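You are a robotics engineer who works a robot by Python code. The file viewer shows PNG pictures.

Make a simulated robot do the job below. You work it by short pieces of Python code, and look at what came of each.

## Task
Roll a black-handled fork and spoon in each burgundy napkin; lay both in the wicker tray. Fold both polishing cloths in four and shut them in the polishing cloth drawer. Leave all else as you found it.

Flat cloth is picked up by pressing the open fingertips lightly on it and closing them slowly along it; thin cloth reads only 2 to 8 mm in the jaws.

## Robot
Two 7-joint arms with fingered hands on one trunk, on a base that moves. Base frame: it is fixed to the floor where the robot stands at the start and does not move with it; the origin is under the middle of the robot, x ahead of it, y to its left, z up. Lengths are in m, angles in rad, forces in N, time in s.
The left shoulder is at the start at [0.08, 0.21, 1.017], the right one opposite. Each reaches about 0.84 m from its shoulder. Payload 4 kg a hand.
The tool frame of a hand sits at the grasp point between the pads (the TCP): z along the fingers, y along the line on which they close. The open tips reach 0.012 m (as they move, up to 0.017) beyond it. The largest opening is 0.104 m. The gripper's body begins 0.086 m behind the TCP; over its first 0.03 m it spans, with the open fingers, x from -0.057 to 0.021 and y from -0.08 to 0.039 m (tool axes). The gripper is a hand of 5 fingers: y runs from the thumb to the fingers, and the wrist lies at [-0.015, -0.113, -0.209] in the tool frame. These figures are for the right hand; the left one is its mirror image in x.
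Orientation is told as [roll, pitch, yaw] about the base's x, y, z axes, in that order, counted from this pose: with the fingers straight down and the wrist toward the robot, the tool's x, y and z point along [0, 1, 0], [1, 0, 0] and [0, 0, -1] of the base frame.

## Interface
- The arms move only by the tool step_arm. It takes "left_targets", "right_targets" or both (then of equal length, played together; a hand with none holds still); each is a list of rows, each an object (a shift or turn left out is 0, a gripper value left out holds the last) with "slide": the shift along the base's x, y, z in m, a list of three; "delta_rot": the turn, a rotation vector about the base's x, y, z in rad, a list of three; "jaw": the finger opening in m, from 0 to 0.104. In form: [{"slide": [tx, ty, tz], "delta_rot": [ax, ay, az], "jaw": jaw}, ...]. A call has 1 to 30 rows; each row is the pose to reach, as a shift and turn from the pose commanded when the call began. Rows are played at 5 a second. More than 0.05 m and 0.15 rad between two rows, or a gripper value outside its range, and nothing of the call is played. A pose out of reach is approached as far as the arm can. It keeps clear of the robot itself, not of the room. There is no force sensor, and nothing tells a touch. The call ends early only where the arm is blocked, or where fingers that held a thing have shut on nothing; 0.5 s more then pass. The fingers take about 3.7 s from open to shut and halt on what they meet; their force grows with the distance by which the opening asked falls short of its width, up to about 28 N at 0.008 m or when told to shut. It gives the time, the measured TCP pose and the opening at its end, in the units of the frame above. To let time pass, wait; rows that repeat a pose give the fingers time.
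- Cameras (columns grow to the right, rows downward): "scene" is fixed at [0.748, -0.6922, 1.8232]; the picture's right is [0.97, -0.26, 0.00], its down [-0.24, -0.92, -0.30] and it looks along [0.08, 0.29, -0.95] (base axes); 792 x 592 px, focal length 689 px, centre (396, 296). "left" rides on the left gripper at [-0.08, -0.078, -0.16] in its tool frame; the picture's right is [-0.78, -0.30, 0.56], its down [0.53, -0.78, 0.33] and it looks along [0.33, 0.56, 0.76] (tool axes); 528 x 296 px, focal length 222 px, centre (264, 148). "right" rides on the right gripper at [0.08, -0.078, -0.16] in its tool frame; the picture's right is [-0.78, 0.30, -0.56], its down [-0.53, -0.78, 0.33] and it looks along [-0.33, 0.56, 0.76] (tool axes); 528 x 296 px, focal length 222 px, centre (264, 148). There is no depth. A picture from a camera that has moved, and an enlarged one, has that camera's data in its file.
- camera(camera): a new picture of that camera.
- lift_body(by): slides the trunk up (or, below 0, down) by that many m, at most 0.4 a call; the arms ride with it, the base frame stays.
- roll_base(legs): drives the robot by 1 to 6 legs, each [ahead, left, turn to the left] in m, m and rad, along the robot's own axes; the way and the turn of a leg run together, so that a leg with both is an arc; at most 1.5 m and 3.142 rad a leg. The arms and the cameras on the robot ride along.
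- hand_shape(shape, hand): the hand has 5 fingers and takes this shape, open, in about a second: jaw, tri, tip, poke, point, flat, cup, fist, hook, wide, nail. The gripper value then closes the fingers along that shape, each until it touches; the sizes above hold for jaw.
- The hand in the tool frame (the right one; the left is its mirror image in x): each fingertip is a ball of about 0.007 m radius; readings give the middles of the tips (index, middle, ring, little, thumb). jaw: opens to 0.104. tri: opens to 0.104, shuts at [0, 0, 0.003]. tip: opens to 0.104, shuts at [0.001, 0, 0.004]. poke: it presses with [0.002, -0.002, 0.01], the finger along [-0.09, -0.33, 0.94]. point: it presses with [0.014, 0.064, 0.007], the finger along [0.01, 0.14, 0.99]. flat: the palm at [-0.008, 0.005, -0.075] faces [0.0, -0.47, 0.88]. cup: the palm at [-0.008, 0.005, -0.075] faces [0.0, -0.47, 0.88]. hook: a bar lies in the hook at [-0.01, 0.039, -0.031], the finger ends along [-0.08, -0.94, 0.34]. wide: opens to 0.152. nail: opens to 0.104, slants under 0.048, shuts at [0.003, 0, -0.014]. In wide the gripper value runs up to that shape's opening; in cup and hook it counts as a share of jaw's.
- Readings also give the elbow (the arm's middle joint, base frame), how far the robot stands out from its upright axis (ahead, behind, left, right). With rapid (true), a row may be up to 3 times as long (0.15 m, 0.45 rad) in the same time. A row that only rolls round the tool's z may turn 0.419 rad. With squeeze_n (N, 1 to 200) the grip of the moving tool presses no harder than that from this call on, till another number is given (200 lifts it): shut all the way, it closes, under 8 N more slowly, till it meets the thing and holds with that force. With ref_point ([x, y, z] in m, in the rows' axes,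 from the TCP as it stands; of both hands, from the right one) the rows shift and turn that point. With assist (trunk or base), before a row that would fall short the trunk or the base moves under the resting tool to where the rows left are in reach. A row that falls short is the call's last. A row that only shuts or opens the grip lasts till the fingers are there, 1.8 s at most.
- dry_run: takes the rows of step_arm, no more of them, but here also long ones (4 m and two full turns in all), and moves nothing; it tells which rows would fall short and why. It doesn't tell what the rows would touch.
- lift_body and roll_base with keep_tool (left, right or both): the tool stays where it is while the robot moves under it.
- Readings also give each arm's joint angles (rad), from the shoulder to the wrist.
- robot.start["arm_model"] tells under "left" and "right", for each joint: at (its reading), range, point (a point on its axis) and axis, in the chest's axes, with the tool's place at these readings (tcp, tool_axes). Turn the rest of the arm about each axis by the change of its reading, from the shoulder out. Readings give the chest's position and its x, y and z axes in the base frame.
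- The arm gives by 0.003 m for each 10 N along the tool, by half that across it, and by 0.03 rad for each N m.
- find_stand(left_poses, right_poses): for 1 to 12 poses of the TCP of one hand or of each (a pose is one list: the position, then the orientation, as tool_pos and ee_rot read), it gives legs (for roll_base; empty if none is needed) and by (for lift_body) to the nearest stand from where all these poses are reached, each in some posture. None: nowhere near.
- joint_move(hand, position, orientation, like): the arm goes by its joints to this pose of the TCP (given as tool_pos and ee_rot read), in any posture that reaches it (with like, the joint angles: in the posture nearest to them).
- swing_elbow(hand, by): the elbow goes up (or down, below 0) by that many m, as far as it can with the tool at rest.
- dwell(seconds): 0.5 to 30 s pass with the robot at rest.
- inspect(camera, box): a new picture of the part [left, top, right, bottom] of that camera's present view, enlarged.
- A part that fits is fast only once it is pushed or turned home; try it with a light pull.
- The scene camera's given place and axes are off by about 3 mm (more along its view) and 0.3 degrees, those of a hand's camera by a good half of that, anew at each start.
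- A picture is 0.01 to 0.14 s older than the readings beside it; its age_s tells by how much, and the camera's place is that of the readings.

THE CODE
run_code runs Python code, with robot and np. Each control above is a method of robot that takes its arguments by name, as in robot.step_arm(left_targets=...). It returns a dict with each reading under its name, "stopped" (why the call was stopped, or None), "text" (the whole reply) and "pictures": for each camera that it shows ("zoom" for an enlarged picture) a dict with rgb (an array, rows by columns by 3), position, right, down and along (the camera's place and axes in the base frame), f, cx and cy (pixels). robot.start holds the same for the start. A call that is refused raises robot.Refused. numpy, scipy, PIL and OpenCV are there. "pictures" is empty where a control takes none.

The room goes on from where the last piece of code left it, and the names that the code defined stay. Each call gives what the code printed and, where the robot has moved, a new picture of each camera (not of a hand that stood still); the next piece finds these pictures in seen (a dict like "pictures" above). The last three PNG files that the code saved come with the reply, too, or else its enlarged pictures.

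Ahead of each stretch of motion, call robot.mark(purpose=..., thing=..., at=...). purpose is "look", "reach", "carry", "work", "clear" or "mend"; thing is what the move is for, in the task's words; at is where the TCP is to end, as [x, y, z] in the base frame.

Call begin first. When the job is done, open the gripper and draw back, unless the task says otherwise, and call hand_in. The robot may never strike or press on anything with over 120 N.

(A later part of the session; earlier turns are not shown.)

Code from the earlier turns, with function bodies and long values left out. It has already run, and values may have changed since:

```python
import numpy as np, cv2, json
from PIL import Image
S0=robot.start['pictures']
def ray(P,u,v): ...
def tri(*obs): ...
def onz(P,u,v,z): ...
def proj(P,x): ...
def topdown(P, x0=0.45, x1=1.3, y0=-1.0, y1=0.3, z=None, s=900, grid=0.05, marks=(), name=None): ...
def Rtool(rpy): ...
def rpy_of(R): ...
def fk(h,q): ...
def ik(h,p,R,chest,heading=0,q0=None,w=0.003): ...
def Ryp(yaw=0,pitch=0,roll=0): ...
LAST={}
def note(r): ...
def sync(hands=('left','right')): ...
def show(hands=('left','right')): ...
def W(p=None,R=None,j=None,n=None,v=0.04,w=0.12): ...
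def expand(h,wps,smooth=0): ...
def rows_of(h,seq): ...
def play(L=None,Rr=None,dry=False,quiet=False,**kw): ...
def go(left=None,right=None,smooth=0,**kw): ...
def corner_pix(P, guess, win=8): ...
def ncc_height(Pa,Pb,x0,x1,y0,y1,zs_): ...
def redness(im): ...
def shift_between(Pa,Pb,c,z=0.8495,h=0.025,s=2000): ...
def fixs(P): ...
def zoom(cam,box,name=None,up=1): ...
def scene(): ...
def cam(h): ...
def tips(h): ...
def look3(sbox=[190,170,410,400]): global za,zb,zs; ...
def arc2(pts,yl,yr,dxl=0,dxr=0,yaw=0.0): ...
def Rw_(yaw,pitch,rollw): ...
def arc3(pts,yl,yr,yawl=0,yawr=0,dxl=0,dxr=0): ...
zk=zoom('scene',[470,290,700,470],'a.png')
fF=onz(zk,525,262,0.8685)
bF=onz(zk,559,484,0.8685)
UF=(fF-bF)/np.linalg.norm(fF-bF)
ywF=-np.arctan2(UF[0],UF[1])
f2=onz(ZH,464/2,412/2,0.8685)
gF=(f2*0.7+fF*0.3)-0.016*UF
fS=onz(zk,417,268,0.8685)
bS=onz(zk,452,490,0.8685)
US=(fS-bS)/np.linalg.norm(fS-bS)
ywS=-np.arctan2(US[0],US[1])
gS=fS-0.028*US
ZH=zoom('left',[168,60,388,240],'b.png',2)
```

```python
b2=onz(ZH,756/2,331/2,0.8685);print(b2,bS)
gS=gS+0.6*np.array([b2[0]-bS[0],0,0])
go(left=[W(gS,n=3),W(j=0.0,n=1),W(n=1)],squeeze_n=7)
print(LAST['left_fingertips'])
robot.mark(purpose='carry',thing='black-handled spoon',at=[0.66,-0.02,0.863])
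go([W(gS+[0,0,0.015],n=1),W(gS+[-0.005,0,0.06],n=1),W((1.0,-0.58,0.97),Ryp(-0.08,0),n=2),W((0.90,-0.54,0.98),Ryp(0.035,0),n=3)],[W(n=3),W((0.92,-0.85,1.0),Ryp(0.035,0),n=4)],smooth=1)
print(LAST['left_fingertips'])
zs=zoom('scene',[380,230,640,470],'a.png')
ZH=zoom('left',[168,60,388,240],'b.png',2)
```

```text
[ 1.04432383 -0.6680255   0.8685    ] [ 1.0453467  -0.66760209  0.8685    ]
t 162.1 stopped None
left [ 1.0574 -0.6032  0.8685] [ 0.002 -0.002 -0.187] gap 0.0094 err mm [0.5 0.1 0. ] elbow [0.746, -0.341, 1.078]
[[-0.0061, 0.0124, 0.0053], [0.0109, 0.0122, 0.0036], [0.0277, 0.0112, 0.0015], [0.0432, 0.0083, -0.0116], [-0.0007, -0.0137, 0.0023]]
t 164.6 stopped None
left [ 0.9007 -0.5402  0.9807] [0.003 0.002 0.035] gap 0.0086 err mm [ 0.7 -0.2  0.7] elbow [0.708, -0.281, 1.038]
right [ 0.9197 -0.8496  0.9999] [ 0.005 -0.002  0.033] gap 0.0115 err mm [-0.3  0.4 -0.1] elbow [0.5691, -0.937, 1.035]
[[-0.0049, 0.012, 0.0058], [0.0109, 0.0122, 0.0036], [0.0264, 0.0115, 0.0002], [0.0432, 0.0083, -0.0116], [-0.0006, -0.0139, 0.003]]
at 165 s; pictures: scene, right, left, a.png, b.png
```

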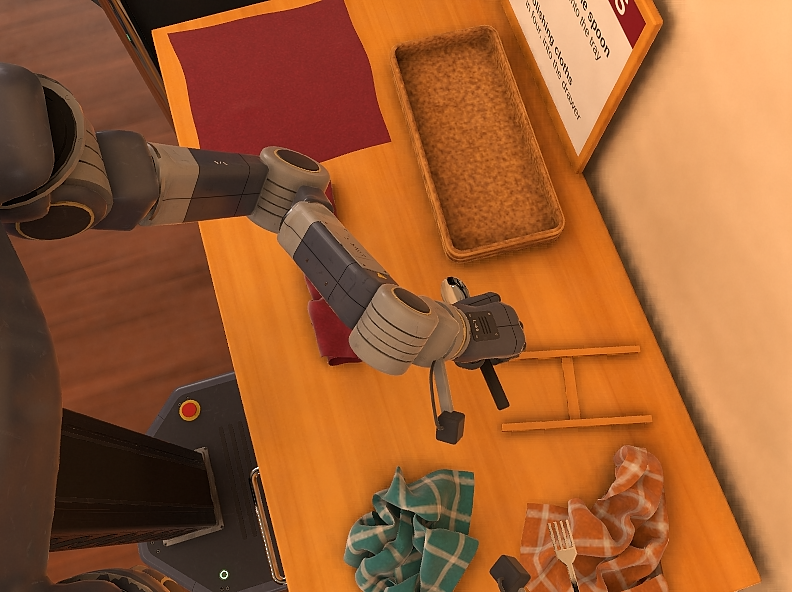

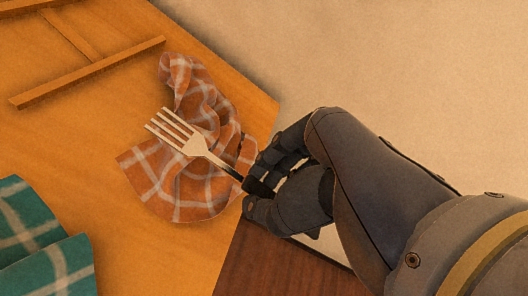

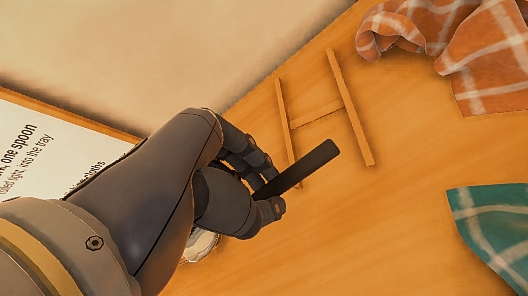

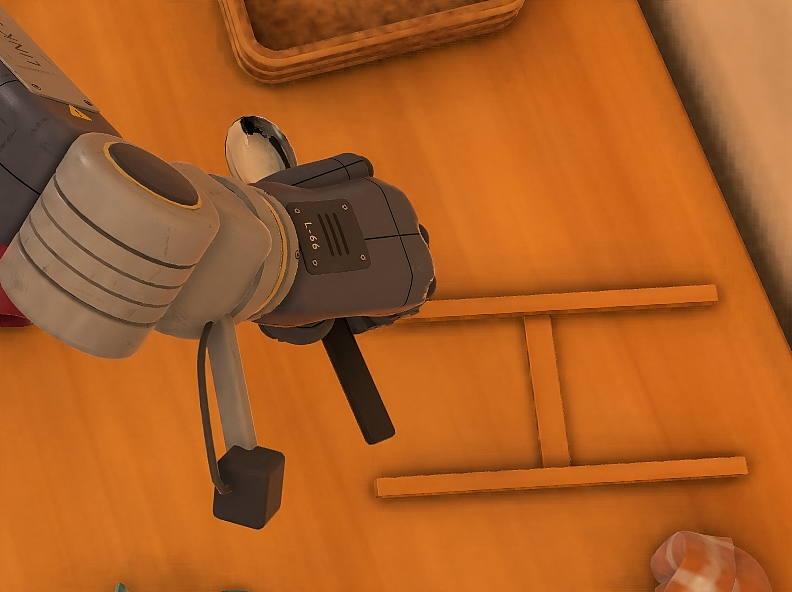

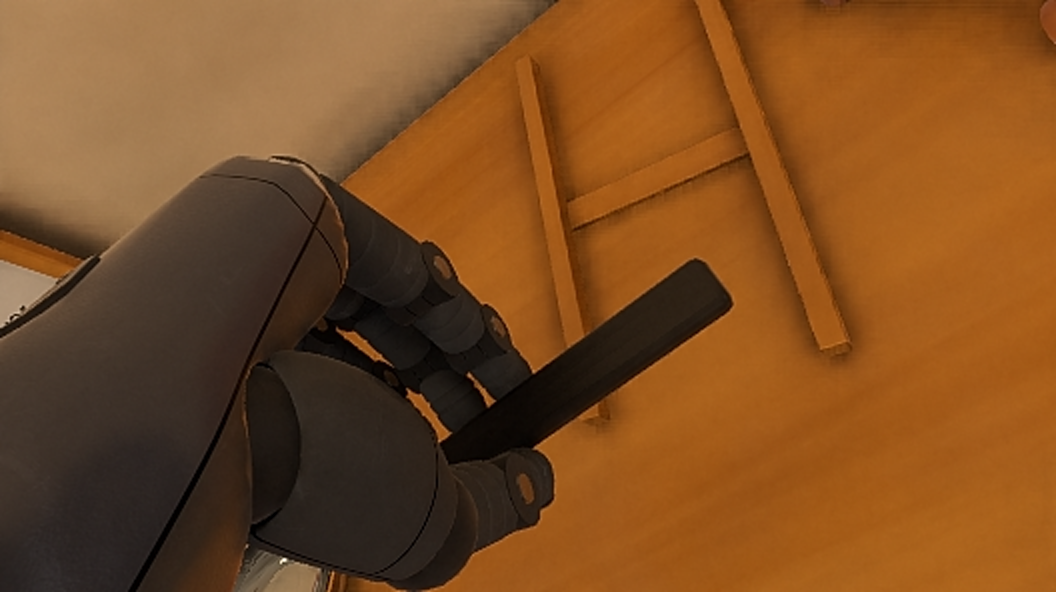

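```python
CAMT={}
for h in('left','right'):
    P=cam(h);Rt=Rtool(LAST[h+'_ee_rot']);t=np.array(LAST[h+'_tool_pos'])
    CAMT[h]=dict(position=Rt.T@(P['position']-t),right=Rt.T@P['right'],down=Rt.T@P['down'],along=Rt.T@P['along'])
def camat(h,p,R):
    c=CAMT[h];return dict(position=np.array(p)+R@c['position'],right=R@c['right'],down=R@c['down'],along=R@c['along'],f=222.3,cx=264,cy=148)
Pa=camat('left',(0.6145,-0.2063,0.8749),Rtool([0,-0.103,0.031]));Pb=camat('left',(0.7305,-0.0698,1.03),Rtool([-0.002,0.002,0.028]));Pc=camat('left',(0.7204,-0.1201,0.9299),Rtool([0,0.002,0.031]))
print('trolley top corner',tri((S0['left'],91,31),(Pa,70,109),(Pb,138,131),(Pc,81,122)))
a=onz(zs,243,116,0.975);b=onz(zs,382,440,0.98);print('spoon',a,b,-np.arctan2(*(a-b)[:2]),(a+b)/2-np.array(LAST['left_tool_pos']))
print(tri((zs,382,440),(ZH,716/2,280/2)))
```

```text
trolley top corner (array([1.0788, 0.269 , 0.9559]), [0.001, 0.0013, 0.0018, 0.0007])
spoon [ 0.88940065 -0.42307762  0.975     ] [ 0.90810884 -0.60500732  0.98      ] 0.10247179076264976 [-0.00194526  0.02615753 -0.0032    ]
(array([ 0.9095, -0.6049,  0.9727]), [0.0006, 0.0006])
at 165 s; pictures: none, as the robot has not moved
```

```python
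print(onz(S0['left'],45,200,0.956))
note(robot.lift_body(by=0.06))
note(robot.roll_base(legs=[[-0.195,0.479,0]]));sync();print(LAST['robot x, y, heading'],LAST['stopped'],LAST['left_elbow'])
sN=scene()
topdown(sN,0.52,0.95,-0.2,0.22,z=0.85,s=2000,grid=0.02,name='c.png');
show()
```

```text
[0.56042433 0.25963247 0.956     ]
[0.2196, -0.05, 0.037] None [0.497, 0.202, 1.1]
t 169.5 stopped None
left [ 0.6881 -0.0578  1.0406] [0.002 0.    0.038] gap 0.0085 err mm [0. 0. 0.] elbow [0.497, 0.202, 1.1]
right [ 0.7084 -0.3668  1.0609] [ 0.005 -0.002  0.037] gap 0.0121 err mm [0. 0. 0.] elbow [0.357, -0.459, 1.098]
at 169 s; pictures: scene, right, left, c.png
```

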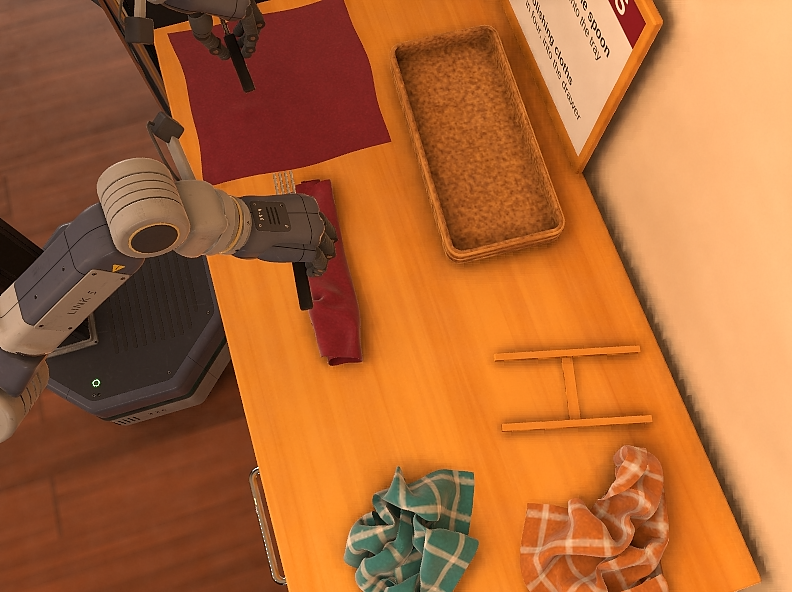

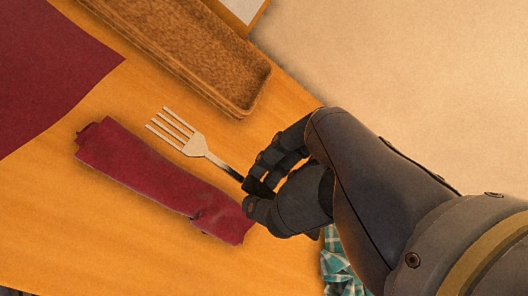

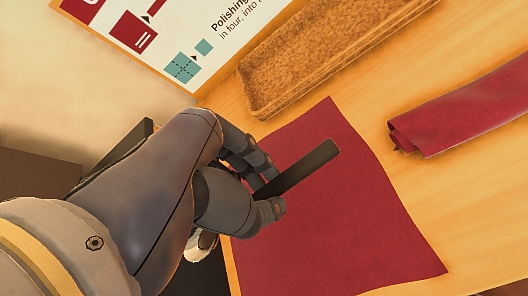

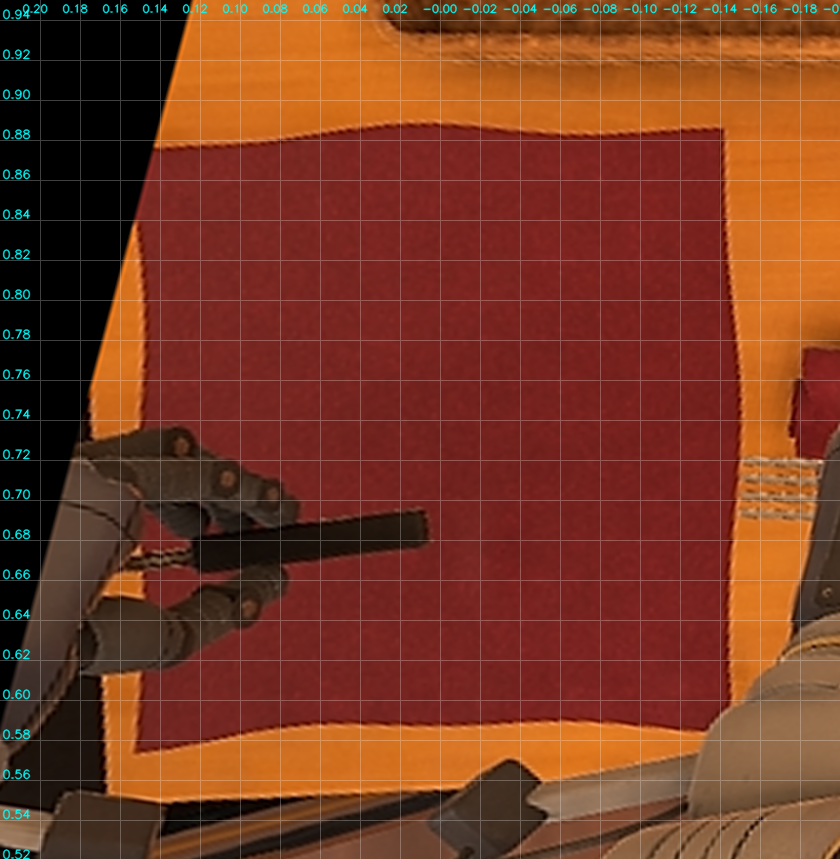

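```python
pS=np.array([0.657,-0.023,0.863])
robot.mark(purpose='carry',thing='black-handled spoon',at=[float(x) for x in pS])
go([W(pS+[0.005,-0.005,0.05],Ryp(-0.037,0),n=4),W(pS+[0,0,0.012],n=2),W(pS,n=2)],smooth=1)
zs=zoom('scene',[160,0,400,200],'c.png')
robot.mark(purpose='clear',thing='black-handled spoon',at=[0.66,0.17,1.03])
go([W(j=0.018,n=2),W(j=0.026,n=2),W(pS+[0,0,0.04],None,0.03,n=2),W((0.66,0.07,0.99),Ryp(0.03,0),0.036,n=3),W((0.66,0.20,1.05),None,0.04,n=4)],smooth=0)
print(LAST['left_elbow'])
zs=zoom('scene',[160,0,400,200],'a.png')
```

```text
t 171.5 stopped None
left [ 0.6572 -0.023   0.8633] [ 0.005  0.002 -0.037] gap 0.0061 err mm [0.2 0.  0.3] elbow [0.362, 0.233, 1.034]
t 175.7 stopped None
left [0.6605 0.2    1.049 ] [ 0.    -0.003  0.026] gap 0.0392 err mm [ 0.5  0.  -1. ] elbow [0.34, 0.315, 1.063]
[0.34, 0.315, 1.063]
at 176 s; pictures: scene, left, c.png, a.png
```

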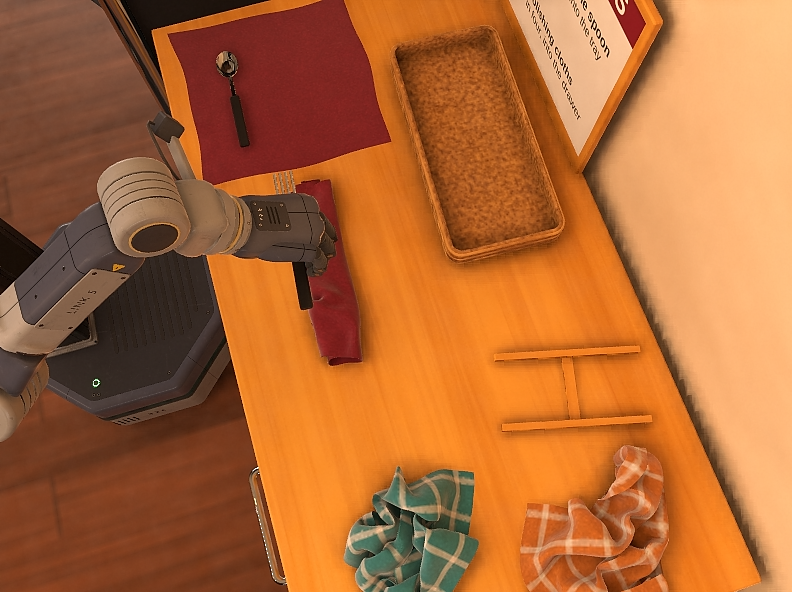

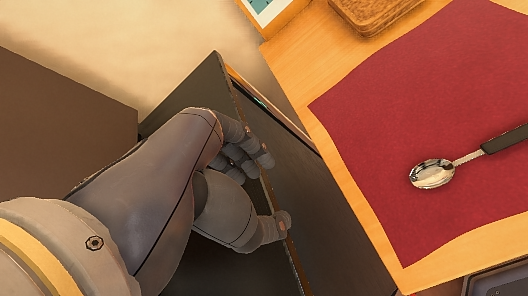

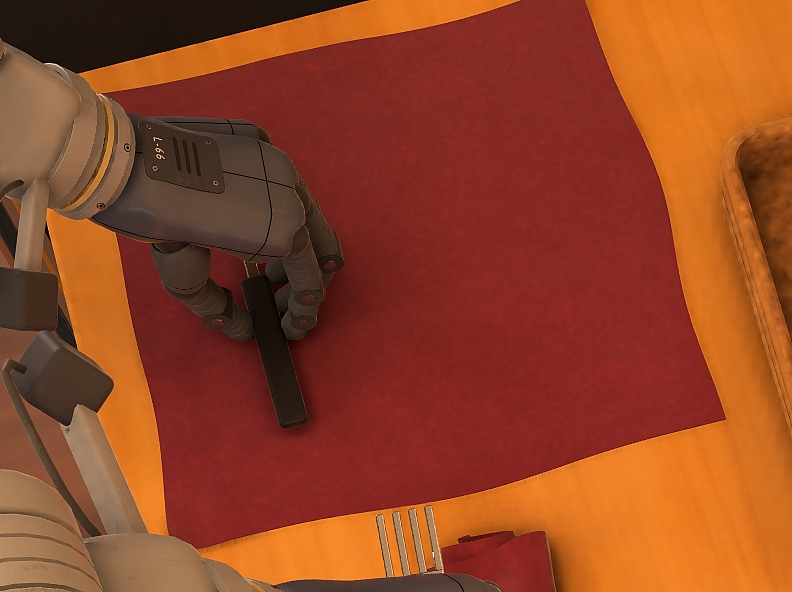

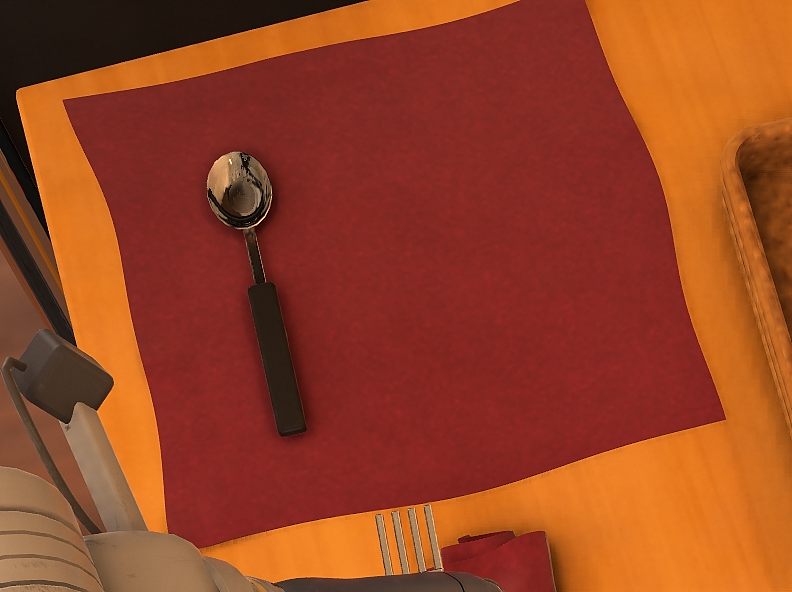

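```python
a=onz(zs,232,152,0.86);b=onz(zs,293,433,0.858);ywSp=-np.arctan2(*(a-b)[:2]);fr=onz(zs,261,284,0.859);print(a,b,ywSp,fr)
U=(a-b)/np.linalg.norm(a-b);U[2]=0
pF=fr-0.015*U;pF[2]=0.8705
robot.mark(purpose='carry',thing='black-handled fork',at=[float(x) for x in pF])
go(right=[W(pF+[0.005,-0.05,0.06],Ryp(ywSp+0.075,0),n=8),W(pF+[0,0,0.018],n=3)],smooth=1)
zs2=zoom('scene',[160,0,400,200],'a.png')
ZH=zoom('right',[120,60,340,240],'b.png',2)
```

```text
[0.66121443 0.08516674 0.86      ] [ 0.66014157 -0.09554326  0.858     ] -0.005936874938993941 [ 0.66087676 -0.00179641  0.859     ]
t 179.0 stopped None
right [ 0.6612 -0.0169  0.8878] [ 0.    -0.003  0.065] gap 0.0119 err mm [ 0.4 -0.1 -0.7] elbow [0.426, -0.311, 1.045]
at 179 s; pictures: scene, right, a.png, b.png
```

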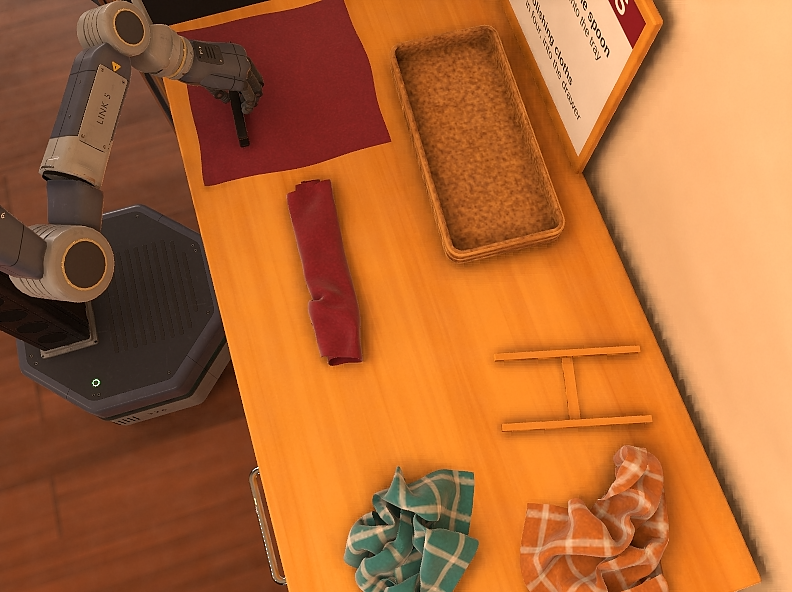

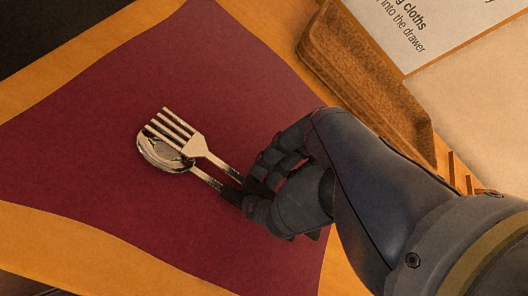

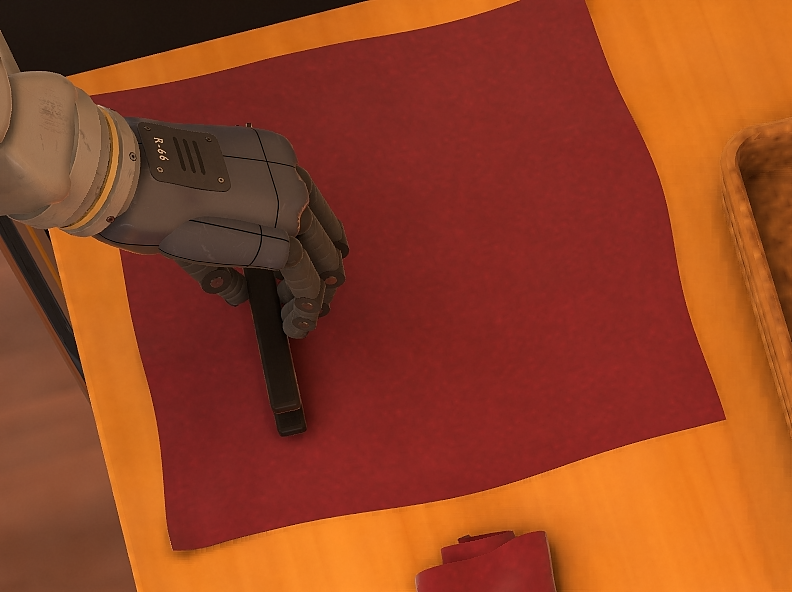

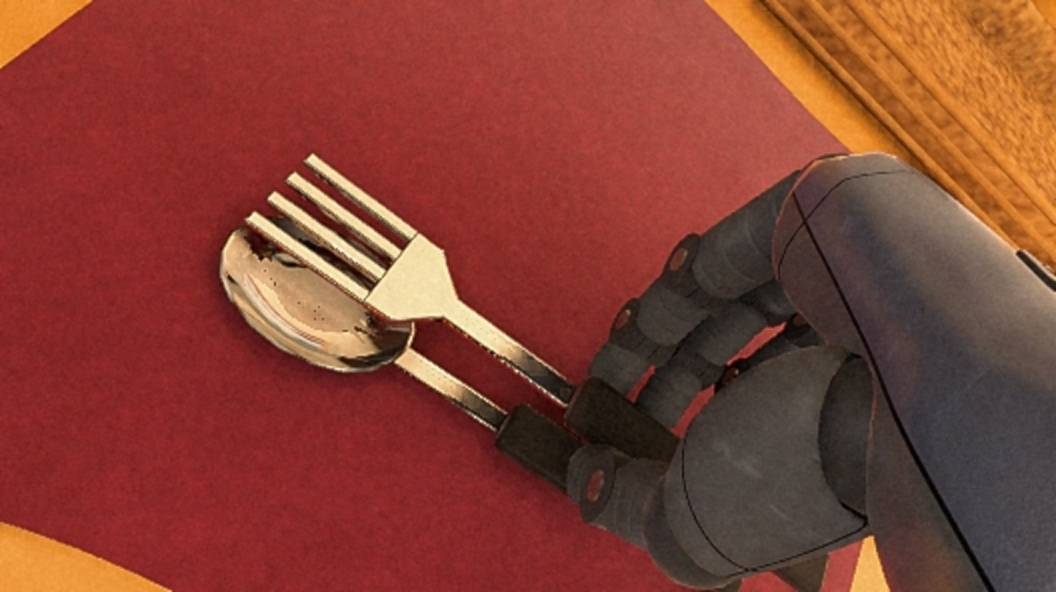

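```python
go(right=[W(pF+[0,0,0.006],n=1),W(pF,n=1),W(n=1),W(j=0.03,n=1),W(n=1),W(pF+[0,0,0.03],n=2)],quiet=True)
robot.mark(purpose='reach',thing='burgundy napkin',at=[0.605,-0.116,0.861])
pL=np.array([0.597,0.12,0.8603]);pR=np.array([0.606,-0.116,0.8603]);Rq=Ryp(0.03,-0.02)
Lw=[W(n=2),W(pL+[0.01,0.02,0.08],Rq,0.04,n=4),W(pL+[0,0,0.015],n=3)];Rw=[W(pR+[0.01,0.01,0.05],Rq,0.04,n=5),W(pR+[0,0,0.015],n=3)]
go(Lw,Rw,dry=True)
go(Lw,Rw,smooth=1)
A=topdown(cam('left'),0.53,0.72,0.0,0.19,z=0.851,s=2800,grid=0.02);B=topdown(cam('right'),0.53,0.72,-0.19,0.0,z=0.851,s=2800,grid=0.02)
Image.fromarray(np.hstack([A,B])).save('c.png')
```

```text
every row is in reach
left fingertips at the last pose, as now bent (base frame): [[0.624, 0.115, 0.871], [0.624, 0.132, 0.871], [0.623, 0.149, 0.874], [0.625, 0.164, 0.887], [0.569, 0.119, 0.871]]
right fingertips at the last pose, as now bent (base frame): [[0.629, -0.11, 0.871], [0.629, -0.127, 0.871], [0.63, -0.144, 0.875], [0.632, -0.159, 0.887], [0.584, -0.117, 0.871]]
t 184.5 stopped None
left [0.5972 0.1201 0.8747] [-0.002 -0.019  0.03 ] gap 0.0392 err mm [ 0.2  0.1 -0.6] elbow [0.27, 0.349, 1.083]
right [ 0.6063 -0.1166  0.8745] [ 0.    -0.023  0.03 ] gap 0.0382 err mm [ 0.3 -0.6 -0.8] elbow [0.348, -0.401, 1.055]
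at 184 s; pictures: scene, right, left, c.png
```

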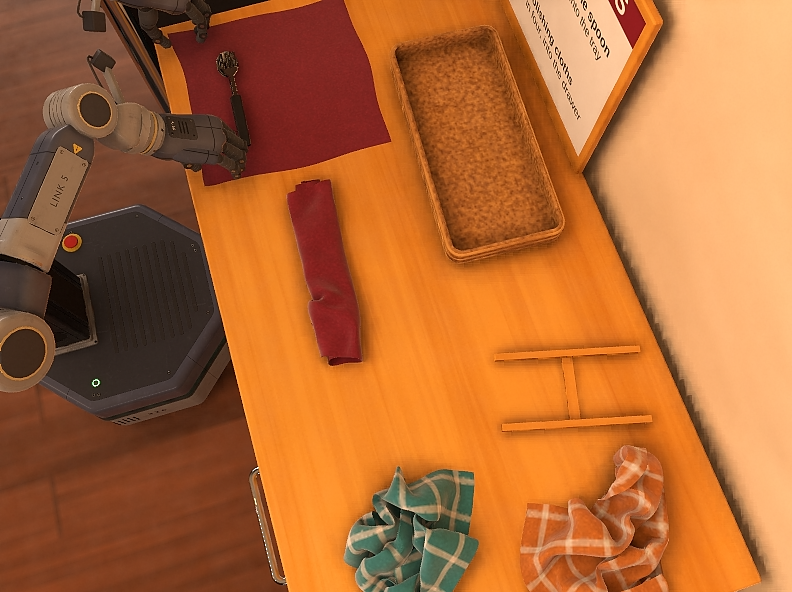

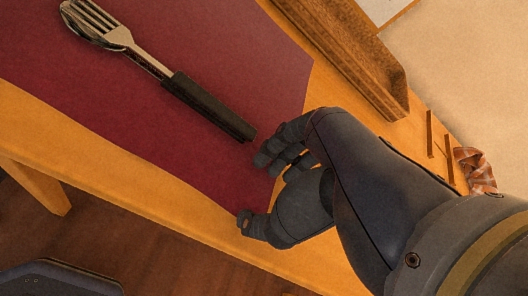

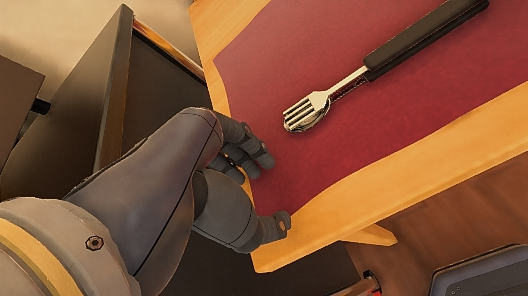

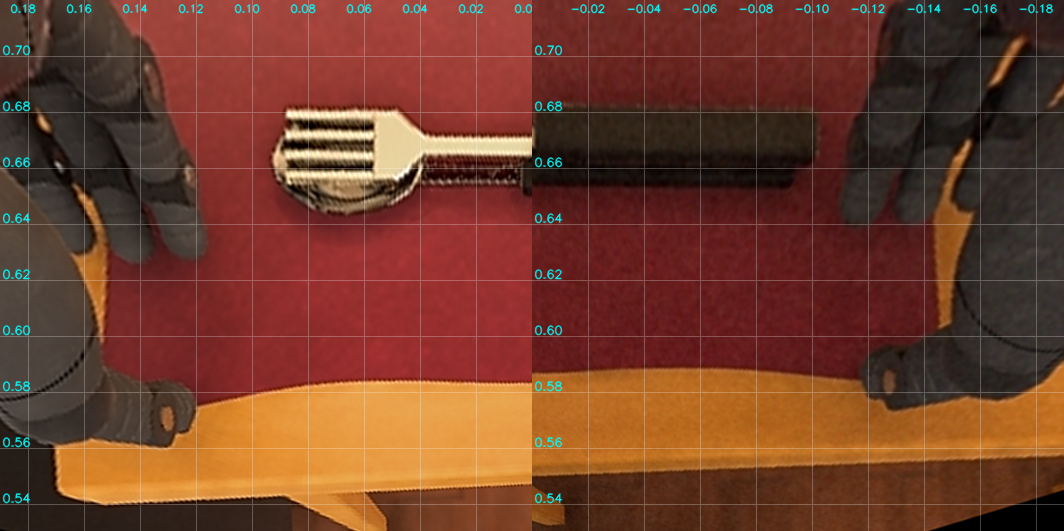

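```python
pL=np.array([0.595,0.12,0.8600]);pR=np.array([0.6045,-0.116,0.8600])
go([W(pL+[0,0,0.005],n=1),W(pL,n=2)],[W(pR+[0,0,0.005],n=1),W(pR,n=2)])
robot.mark(purpose='work',thing='burgundy napkin',at=[0.61,-0.116,0.861])
go([W(pL+[0.006,0,0.0005],None,0.0,n=10),W(n=2)],[W(pR+[0.006,0,0.0005],None,0.0,n=10),W(n=2)],squeeze_n=12)
print(tips('left'),tips('right'),sep='\n')
za=zoom('left',[200,100,400,290],'a.png',2);zb=zoom('right',[128,100,328,290],'b.png',2);zs=zoom('scene',[160,0,400,200],'c.png')
```

```text
t 185.5 stopped None
left [0.595  0.1198 0.8622] [-0.002 -0.019  0.03 ] gap 0.0398 err mm [ 0.  -0.2  2.2] elbow [0.281, 0.359, 1.091]
right [ 0.6054 -0.1167  0.8629] [ 0.002 -0.021  0.03 ] gap 0.0389 err mm [ 0.9 -0.7  2.9] elbow [0.348, -0.402, 1.055]
t 190.8 stopped None
left [0.6012 0.1201 0.8616] [-0.002 -0.021  0.028] gap 0.0085 err mm [0.2 0.1 1.1] elbow [0.283, 0.356, 1.089]
right [ 0.611  -0.1163  0.8617] [ 0.002 -0.024  0.031] gap 0.0101 err mm [ 0.5 -0.3  1.2] elbow [0.349, -0.4, 1.054]
[[0.613  0.1145 0.8596]
 [0.611  0.131  0.8604]
 [0.6089 0.149  0.8612]
 [0.6099 0.1628 0.8736]
 [0.5986 0.118  0.8618]]
[[ 0.6219 -0.1096  0.8581]
 [ 0.622  -0.1273  0.8589]
 [ 0.6195 -0.1425  0.8609]
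 [ 0.6223 -0.1591  0.8734]
 [ 0.6078 -0.1151  0.8612]]
at 191 s; pictures: scene, right, left, a.png, b.png, c.png
```

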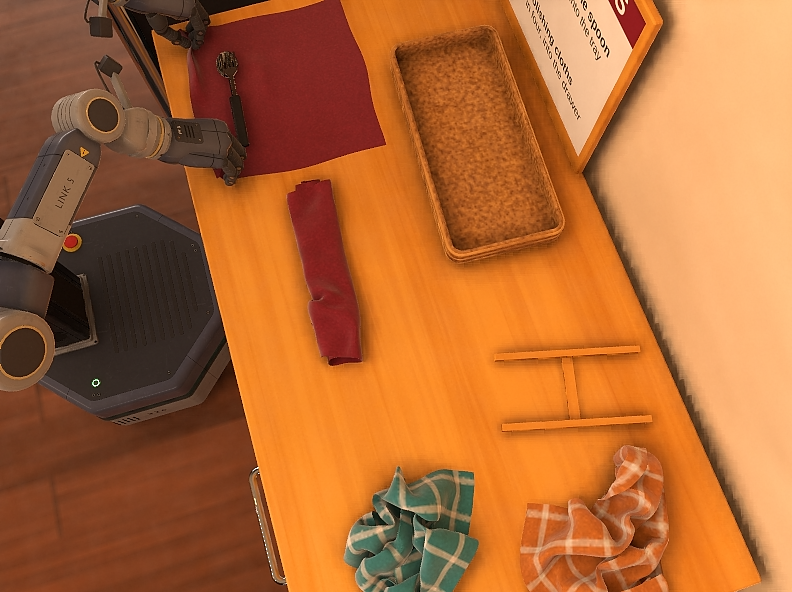

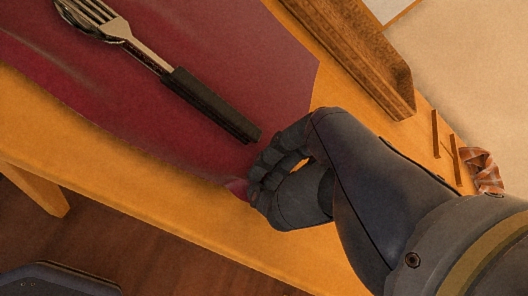

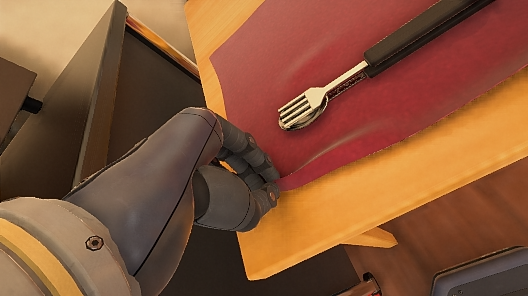

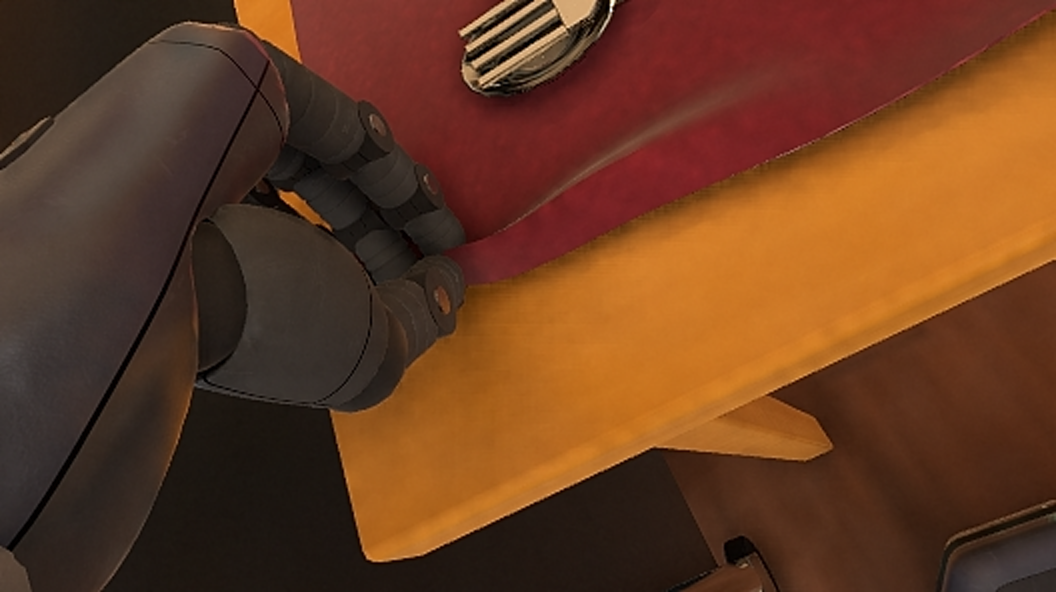

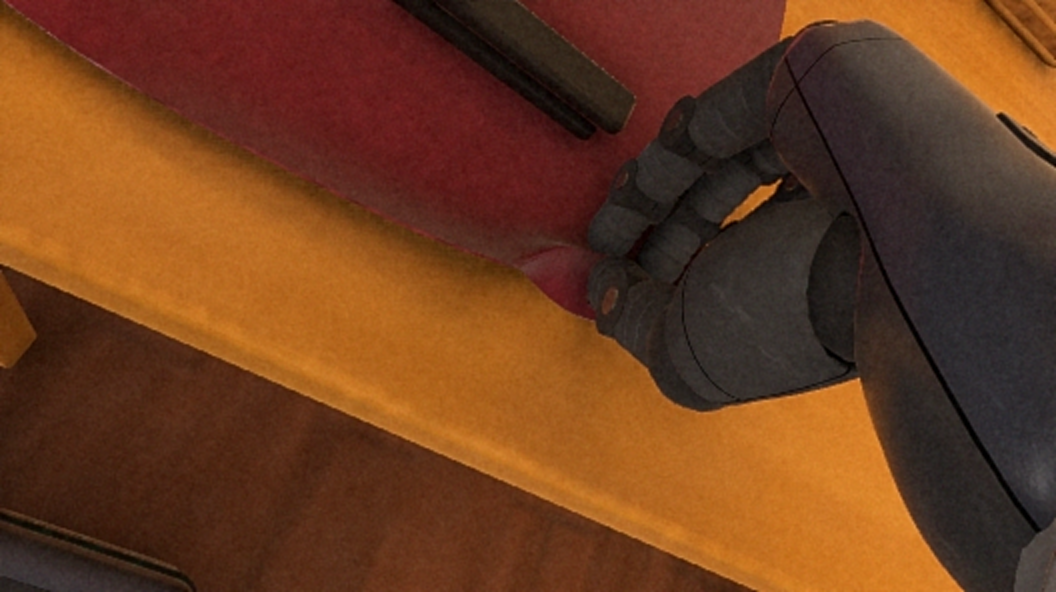

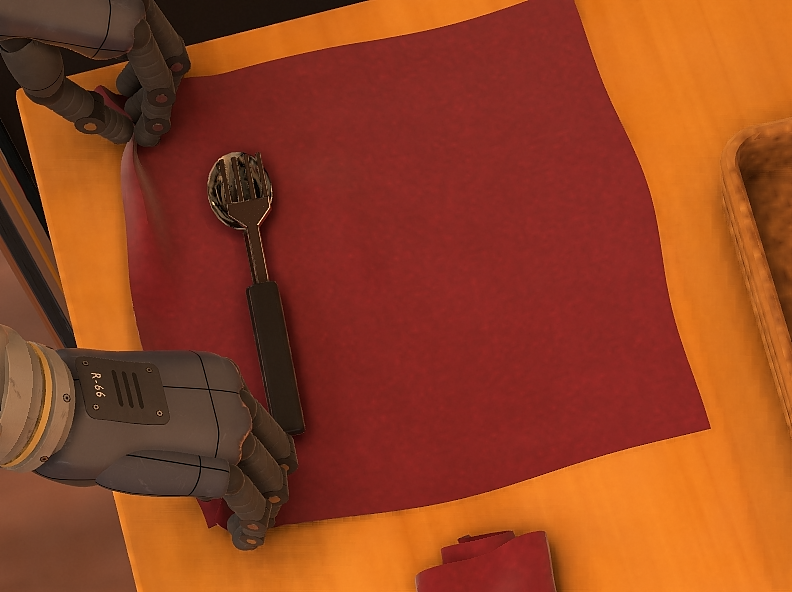

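```python
robot.mark(purpose='work',thing='burgundy napkin',at=[0.69,-0.119,0.869])
pts=[(0.604,0.876,0.05,2),(0.62,0.892,0.2,2),(0.645,0.895,0.35,2),(0.668,0.887,0.5,2),(0.68,0.876,0.6,2),(0.683,0.869,0.6,1)]
go(*arc3(pts,0.122,-0.12,0.03,0.03,0.0,0.007),smooth=1)
za=zoom('left',[230,20,528,260],'a.png',2);zb=zoom('right',[0,20,298,260],'b.png',2);zs=zoom('scene',[160,0,400,200],'c.png')
```

```text
t 193.6 stopped None
left [0.6835 0.1219 0.8689] [0.    0.6   0.031] gap 0.0054 err mm [ 0.5 -0.1 -0.1] elbow [0.456, 0.306, 1.11]
right [ 0.6905 -0.1199  0.8688] [0.005 0.597 0.03 ] gap 0.0079 err mm [ 0.5  0.1 -0.2] elbow [0.488, -0.335, 1.088]
at 194 s; pictures: scene, right, left, a.png, b.png, c.png
```

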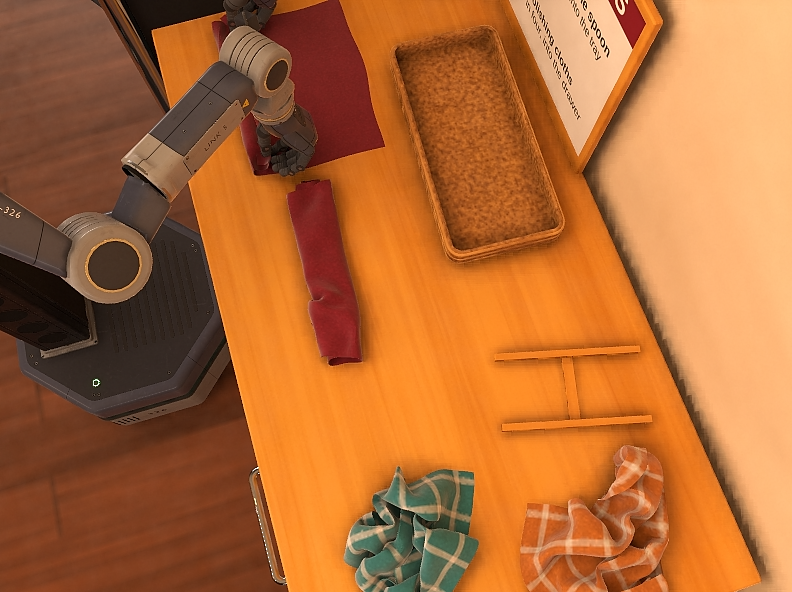

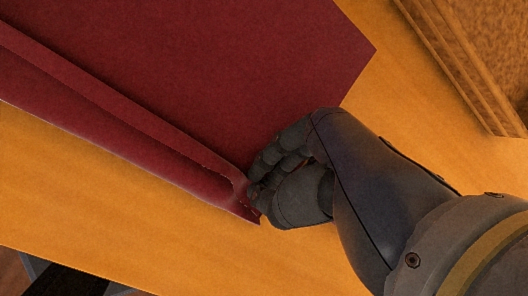

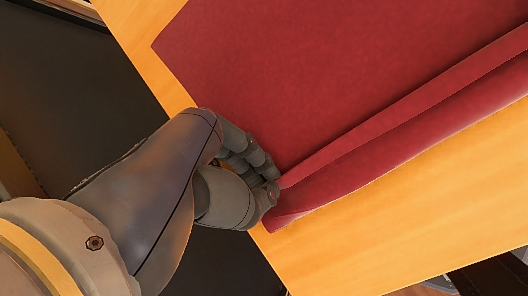

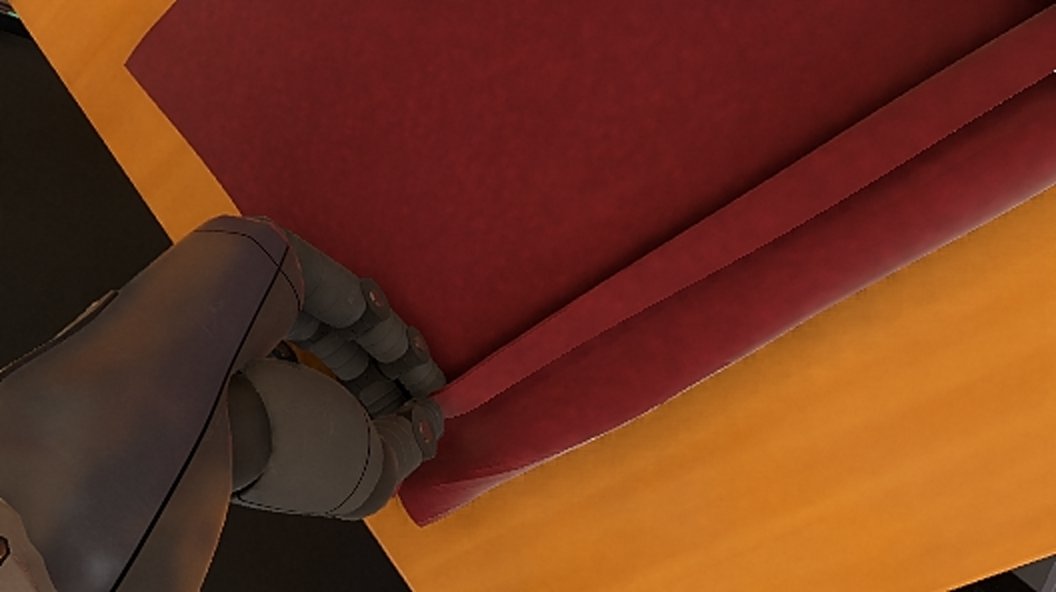

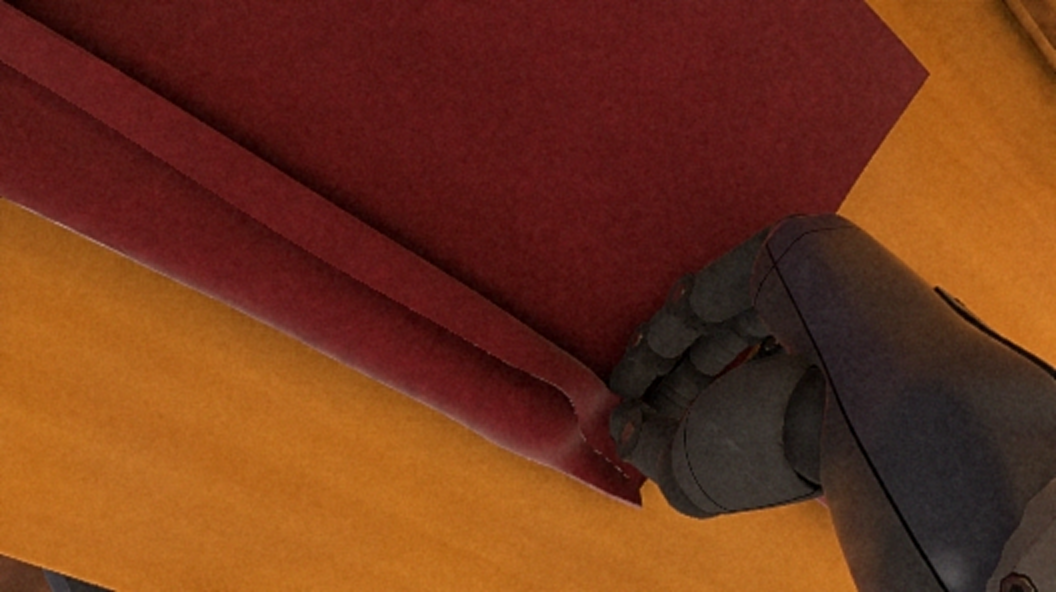

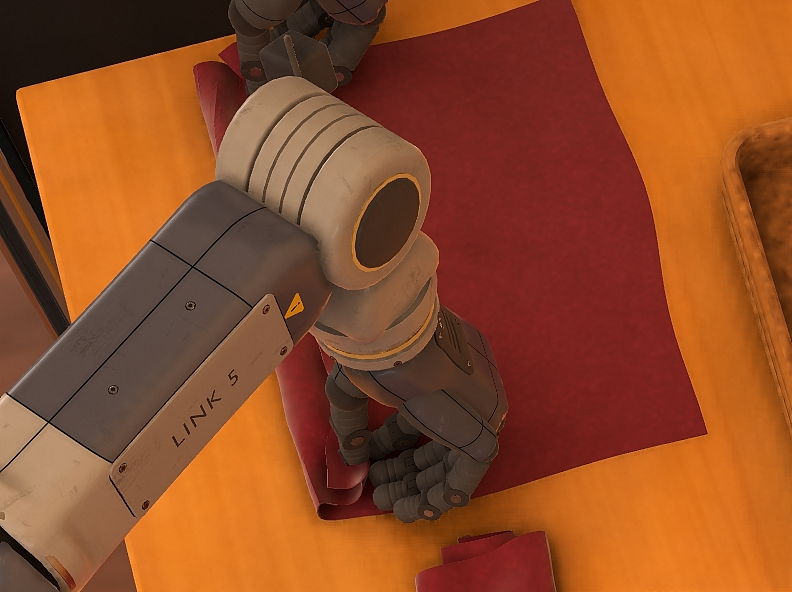

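```python
robot.mark(purpose='reach',thing='burgundy napkin',at=[0.855,-0.117,0.86])
def seq2(pts,yl,yr,yaw,dxl=0,dxr=0):
    return [W((x+dxl,yl,z),Ryp(yaw,p),j,n=n) for x,z,p,j,n in pts],[W((x+dxr,yr,z),Ryp(yaw,p),j,n=n) for x,z,p,j,n in pts]
go(*seq2([(0.685,0.875,0.5,0.018,3),(0.708,0.876,0.42,0.022,2),(0.74,0.885,0.25,0.03,2),(0.80,0.895,0.05,0.036,2),(0.845,0.885,-0.03,0.036,2)],0.121,-0.118,0.03,0,0.006),smooth=1)
A=topdown(cam('left'),0.74,0.93,0.0,0.19,z=0.851,s=2800,grid=0.02);B=topdown(cam('right'),0.74,0.93,-0.19,0.0,z=0.851,s=2800,grid=0.02)
Image.fromarray(np.hstack([A,B])).save('b.png')
zs=zoom('scene',[160,0,400,200],'c.png')
```

```text
t 196.7 stopped None
left [0.8454 0.1208 0.8853] [-0.002 -0.028  0.028] gap 0.0356 err mm [ 0.4 -0.2  0.3] elbow [0.472, 0.296, 1.117]
right [ 0.8512 -0.1191  0.8847] [-0.002 -0.031  0.031] gap 0.0349 err mm [ 0.2 -1.1 -0.3] elbow [0.501, -0.334, 1.098]
at 197 s; pictures: scene, right, left, b.png, c.png
```

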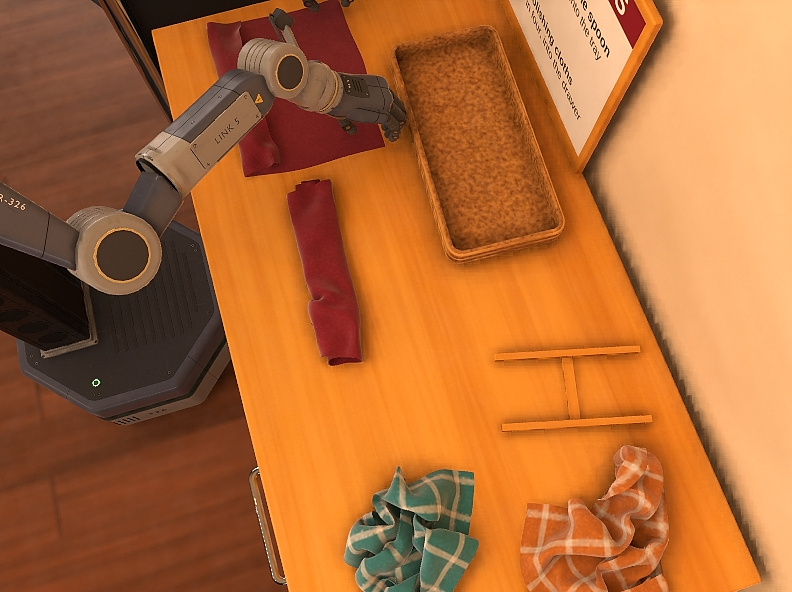

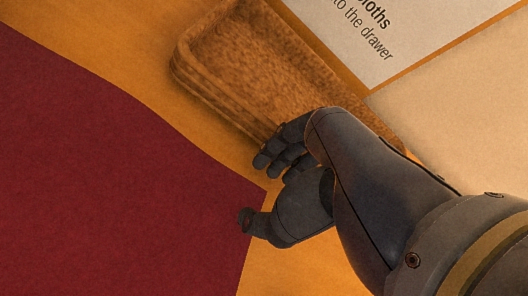

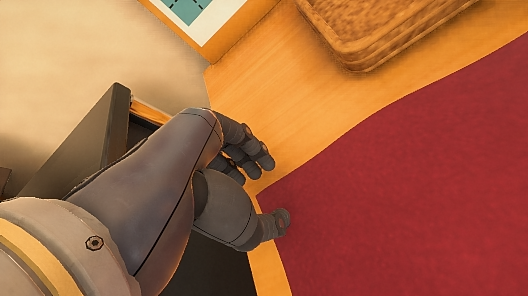

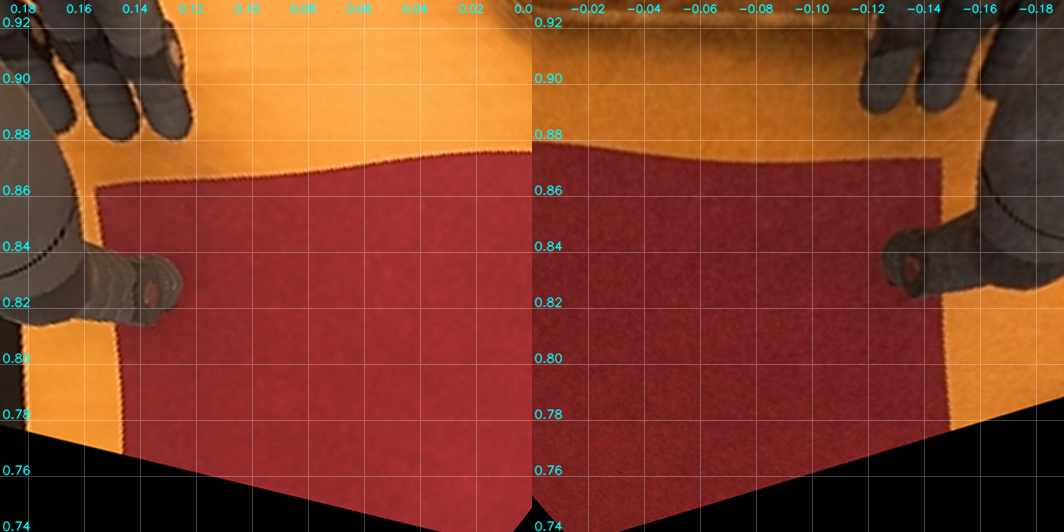

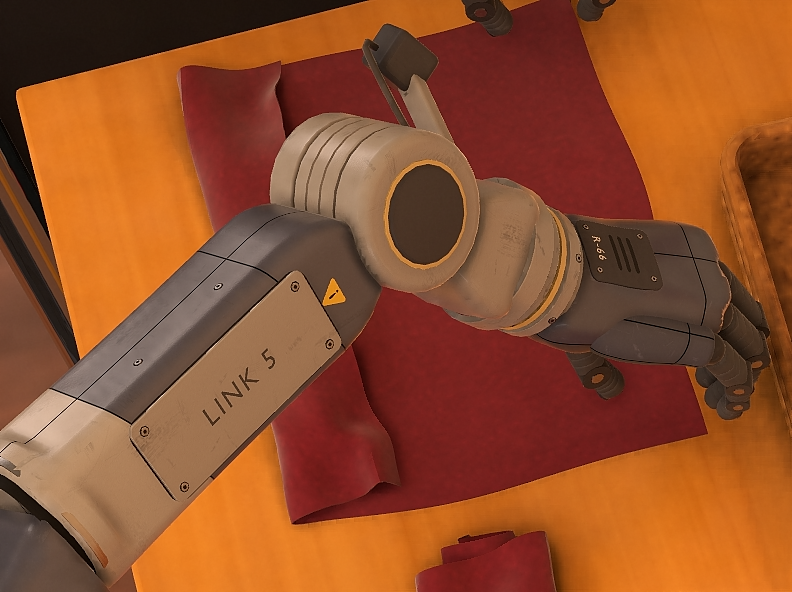

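```python
pL=np.array([0.846,0.121,0.8592]);pR=np.array([0.854,-0.117,0.8592]);Rq=Ryp(0.03,-0.028)
go([W(pL+[0,0,0.008],Rq,0.04,n=2),W(pL,n=2)],[W(pR+[0,0,0.008],Rq,0.04,n=2),W(pR,n=2)])
print(tips('left'),tips('right'),sep='\n')
robot.mark(purpose='work',thing='burgundy napkin',at=[0.842,-0.117,0.86])
go([W(pL+[-0.008,0,0],None,0.018,n=6)],[W(pR+[-0.008,0,0],None,0.018,n=6)],squeeze_n=12)
print(tips('left'),tips('right'),sep='\n')
za=zoom('left',[200,100,400,290],'a.png',2);zb=zoom('right',[128,100,328,290],'b.png',2)
```

```text
t 197.9 stopped None
left [0.8467 0.1206 0.8626] [-0.002 -0.026  0.026] gap 0.0407 err mm [ 0.7 -0.4  3.4] elbow [0.472, 0.288, 1.112]
right [ 0.8549 -0.1172  0.8634] [ 0.    -0.03   0.033] gap 0.04 err mm [ 0.9 -0.2  4.2] elbow [0.502, -0.325, 1.097]
[[0.8741 0.1151 0.8586]
 [0.8733 0.1321 0.8591]
 [0.874  0.1496 0.8623]
 [0.875  0.1646 0.8759]
 [0.8188 0.1212 0.8587]]
[[ 0.8813 -0.1104  0.8608]
 [ 0.8827 -0.1275  0.8603]
 [ 0.8825 -0.1444  0.8642]
 [ 0.8848 -0.1602  0.8762]
 [ 0.8261 -0.1191  0.8598]]
t 199.6 stopped None
left [0.8388 0.1205 0.8606] [-0.002 -0.03   0.028] gap 0.0151 err mm [ 0.8 -0.5  1.4] elbow [0.464, 0.29, 1.106]
right [ 0.8475 -0.1176  0.8608] [-0.002 -0.035  0.031] gap 0.0169 err mm [ 1.5 -0.6  1.6] elbow [0.495, -0.328, 1.091]
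[[0.8495 0.1157 0.8589]
 [0.8507 0.1313 0.8585]
 [0.8494 0.1497 0.8599]
 [0.8501 0.1637 0.8736]
 [0.835  0.1193 0.8604]]
[[ 0.8582 -0.1112  0.859 ]
 [ 0.8612 -0.1287  0.8591]
 [ 0.8603 -0.1448  0.8615]
 [ 0.8619 -0.1604  0.8738]
 [ 0.8438 -0.1157  0.8612]]
at 200 s; pictures: scene, right, left, a.png, b.png
```

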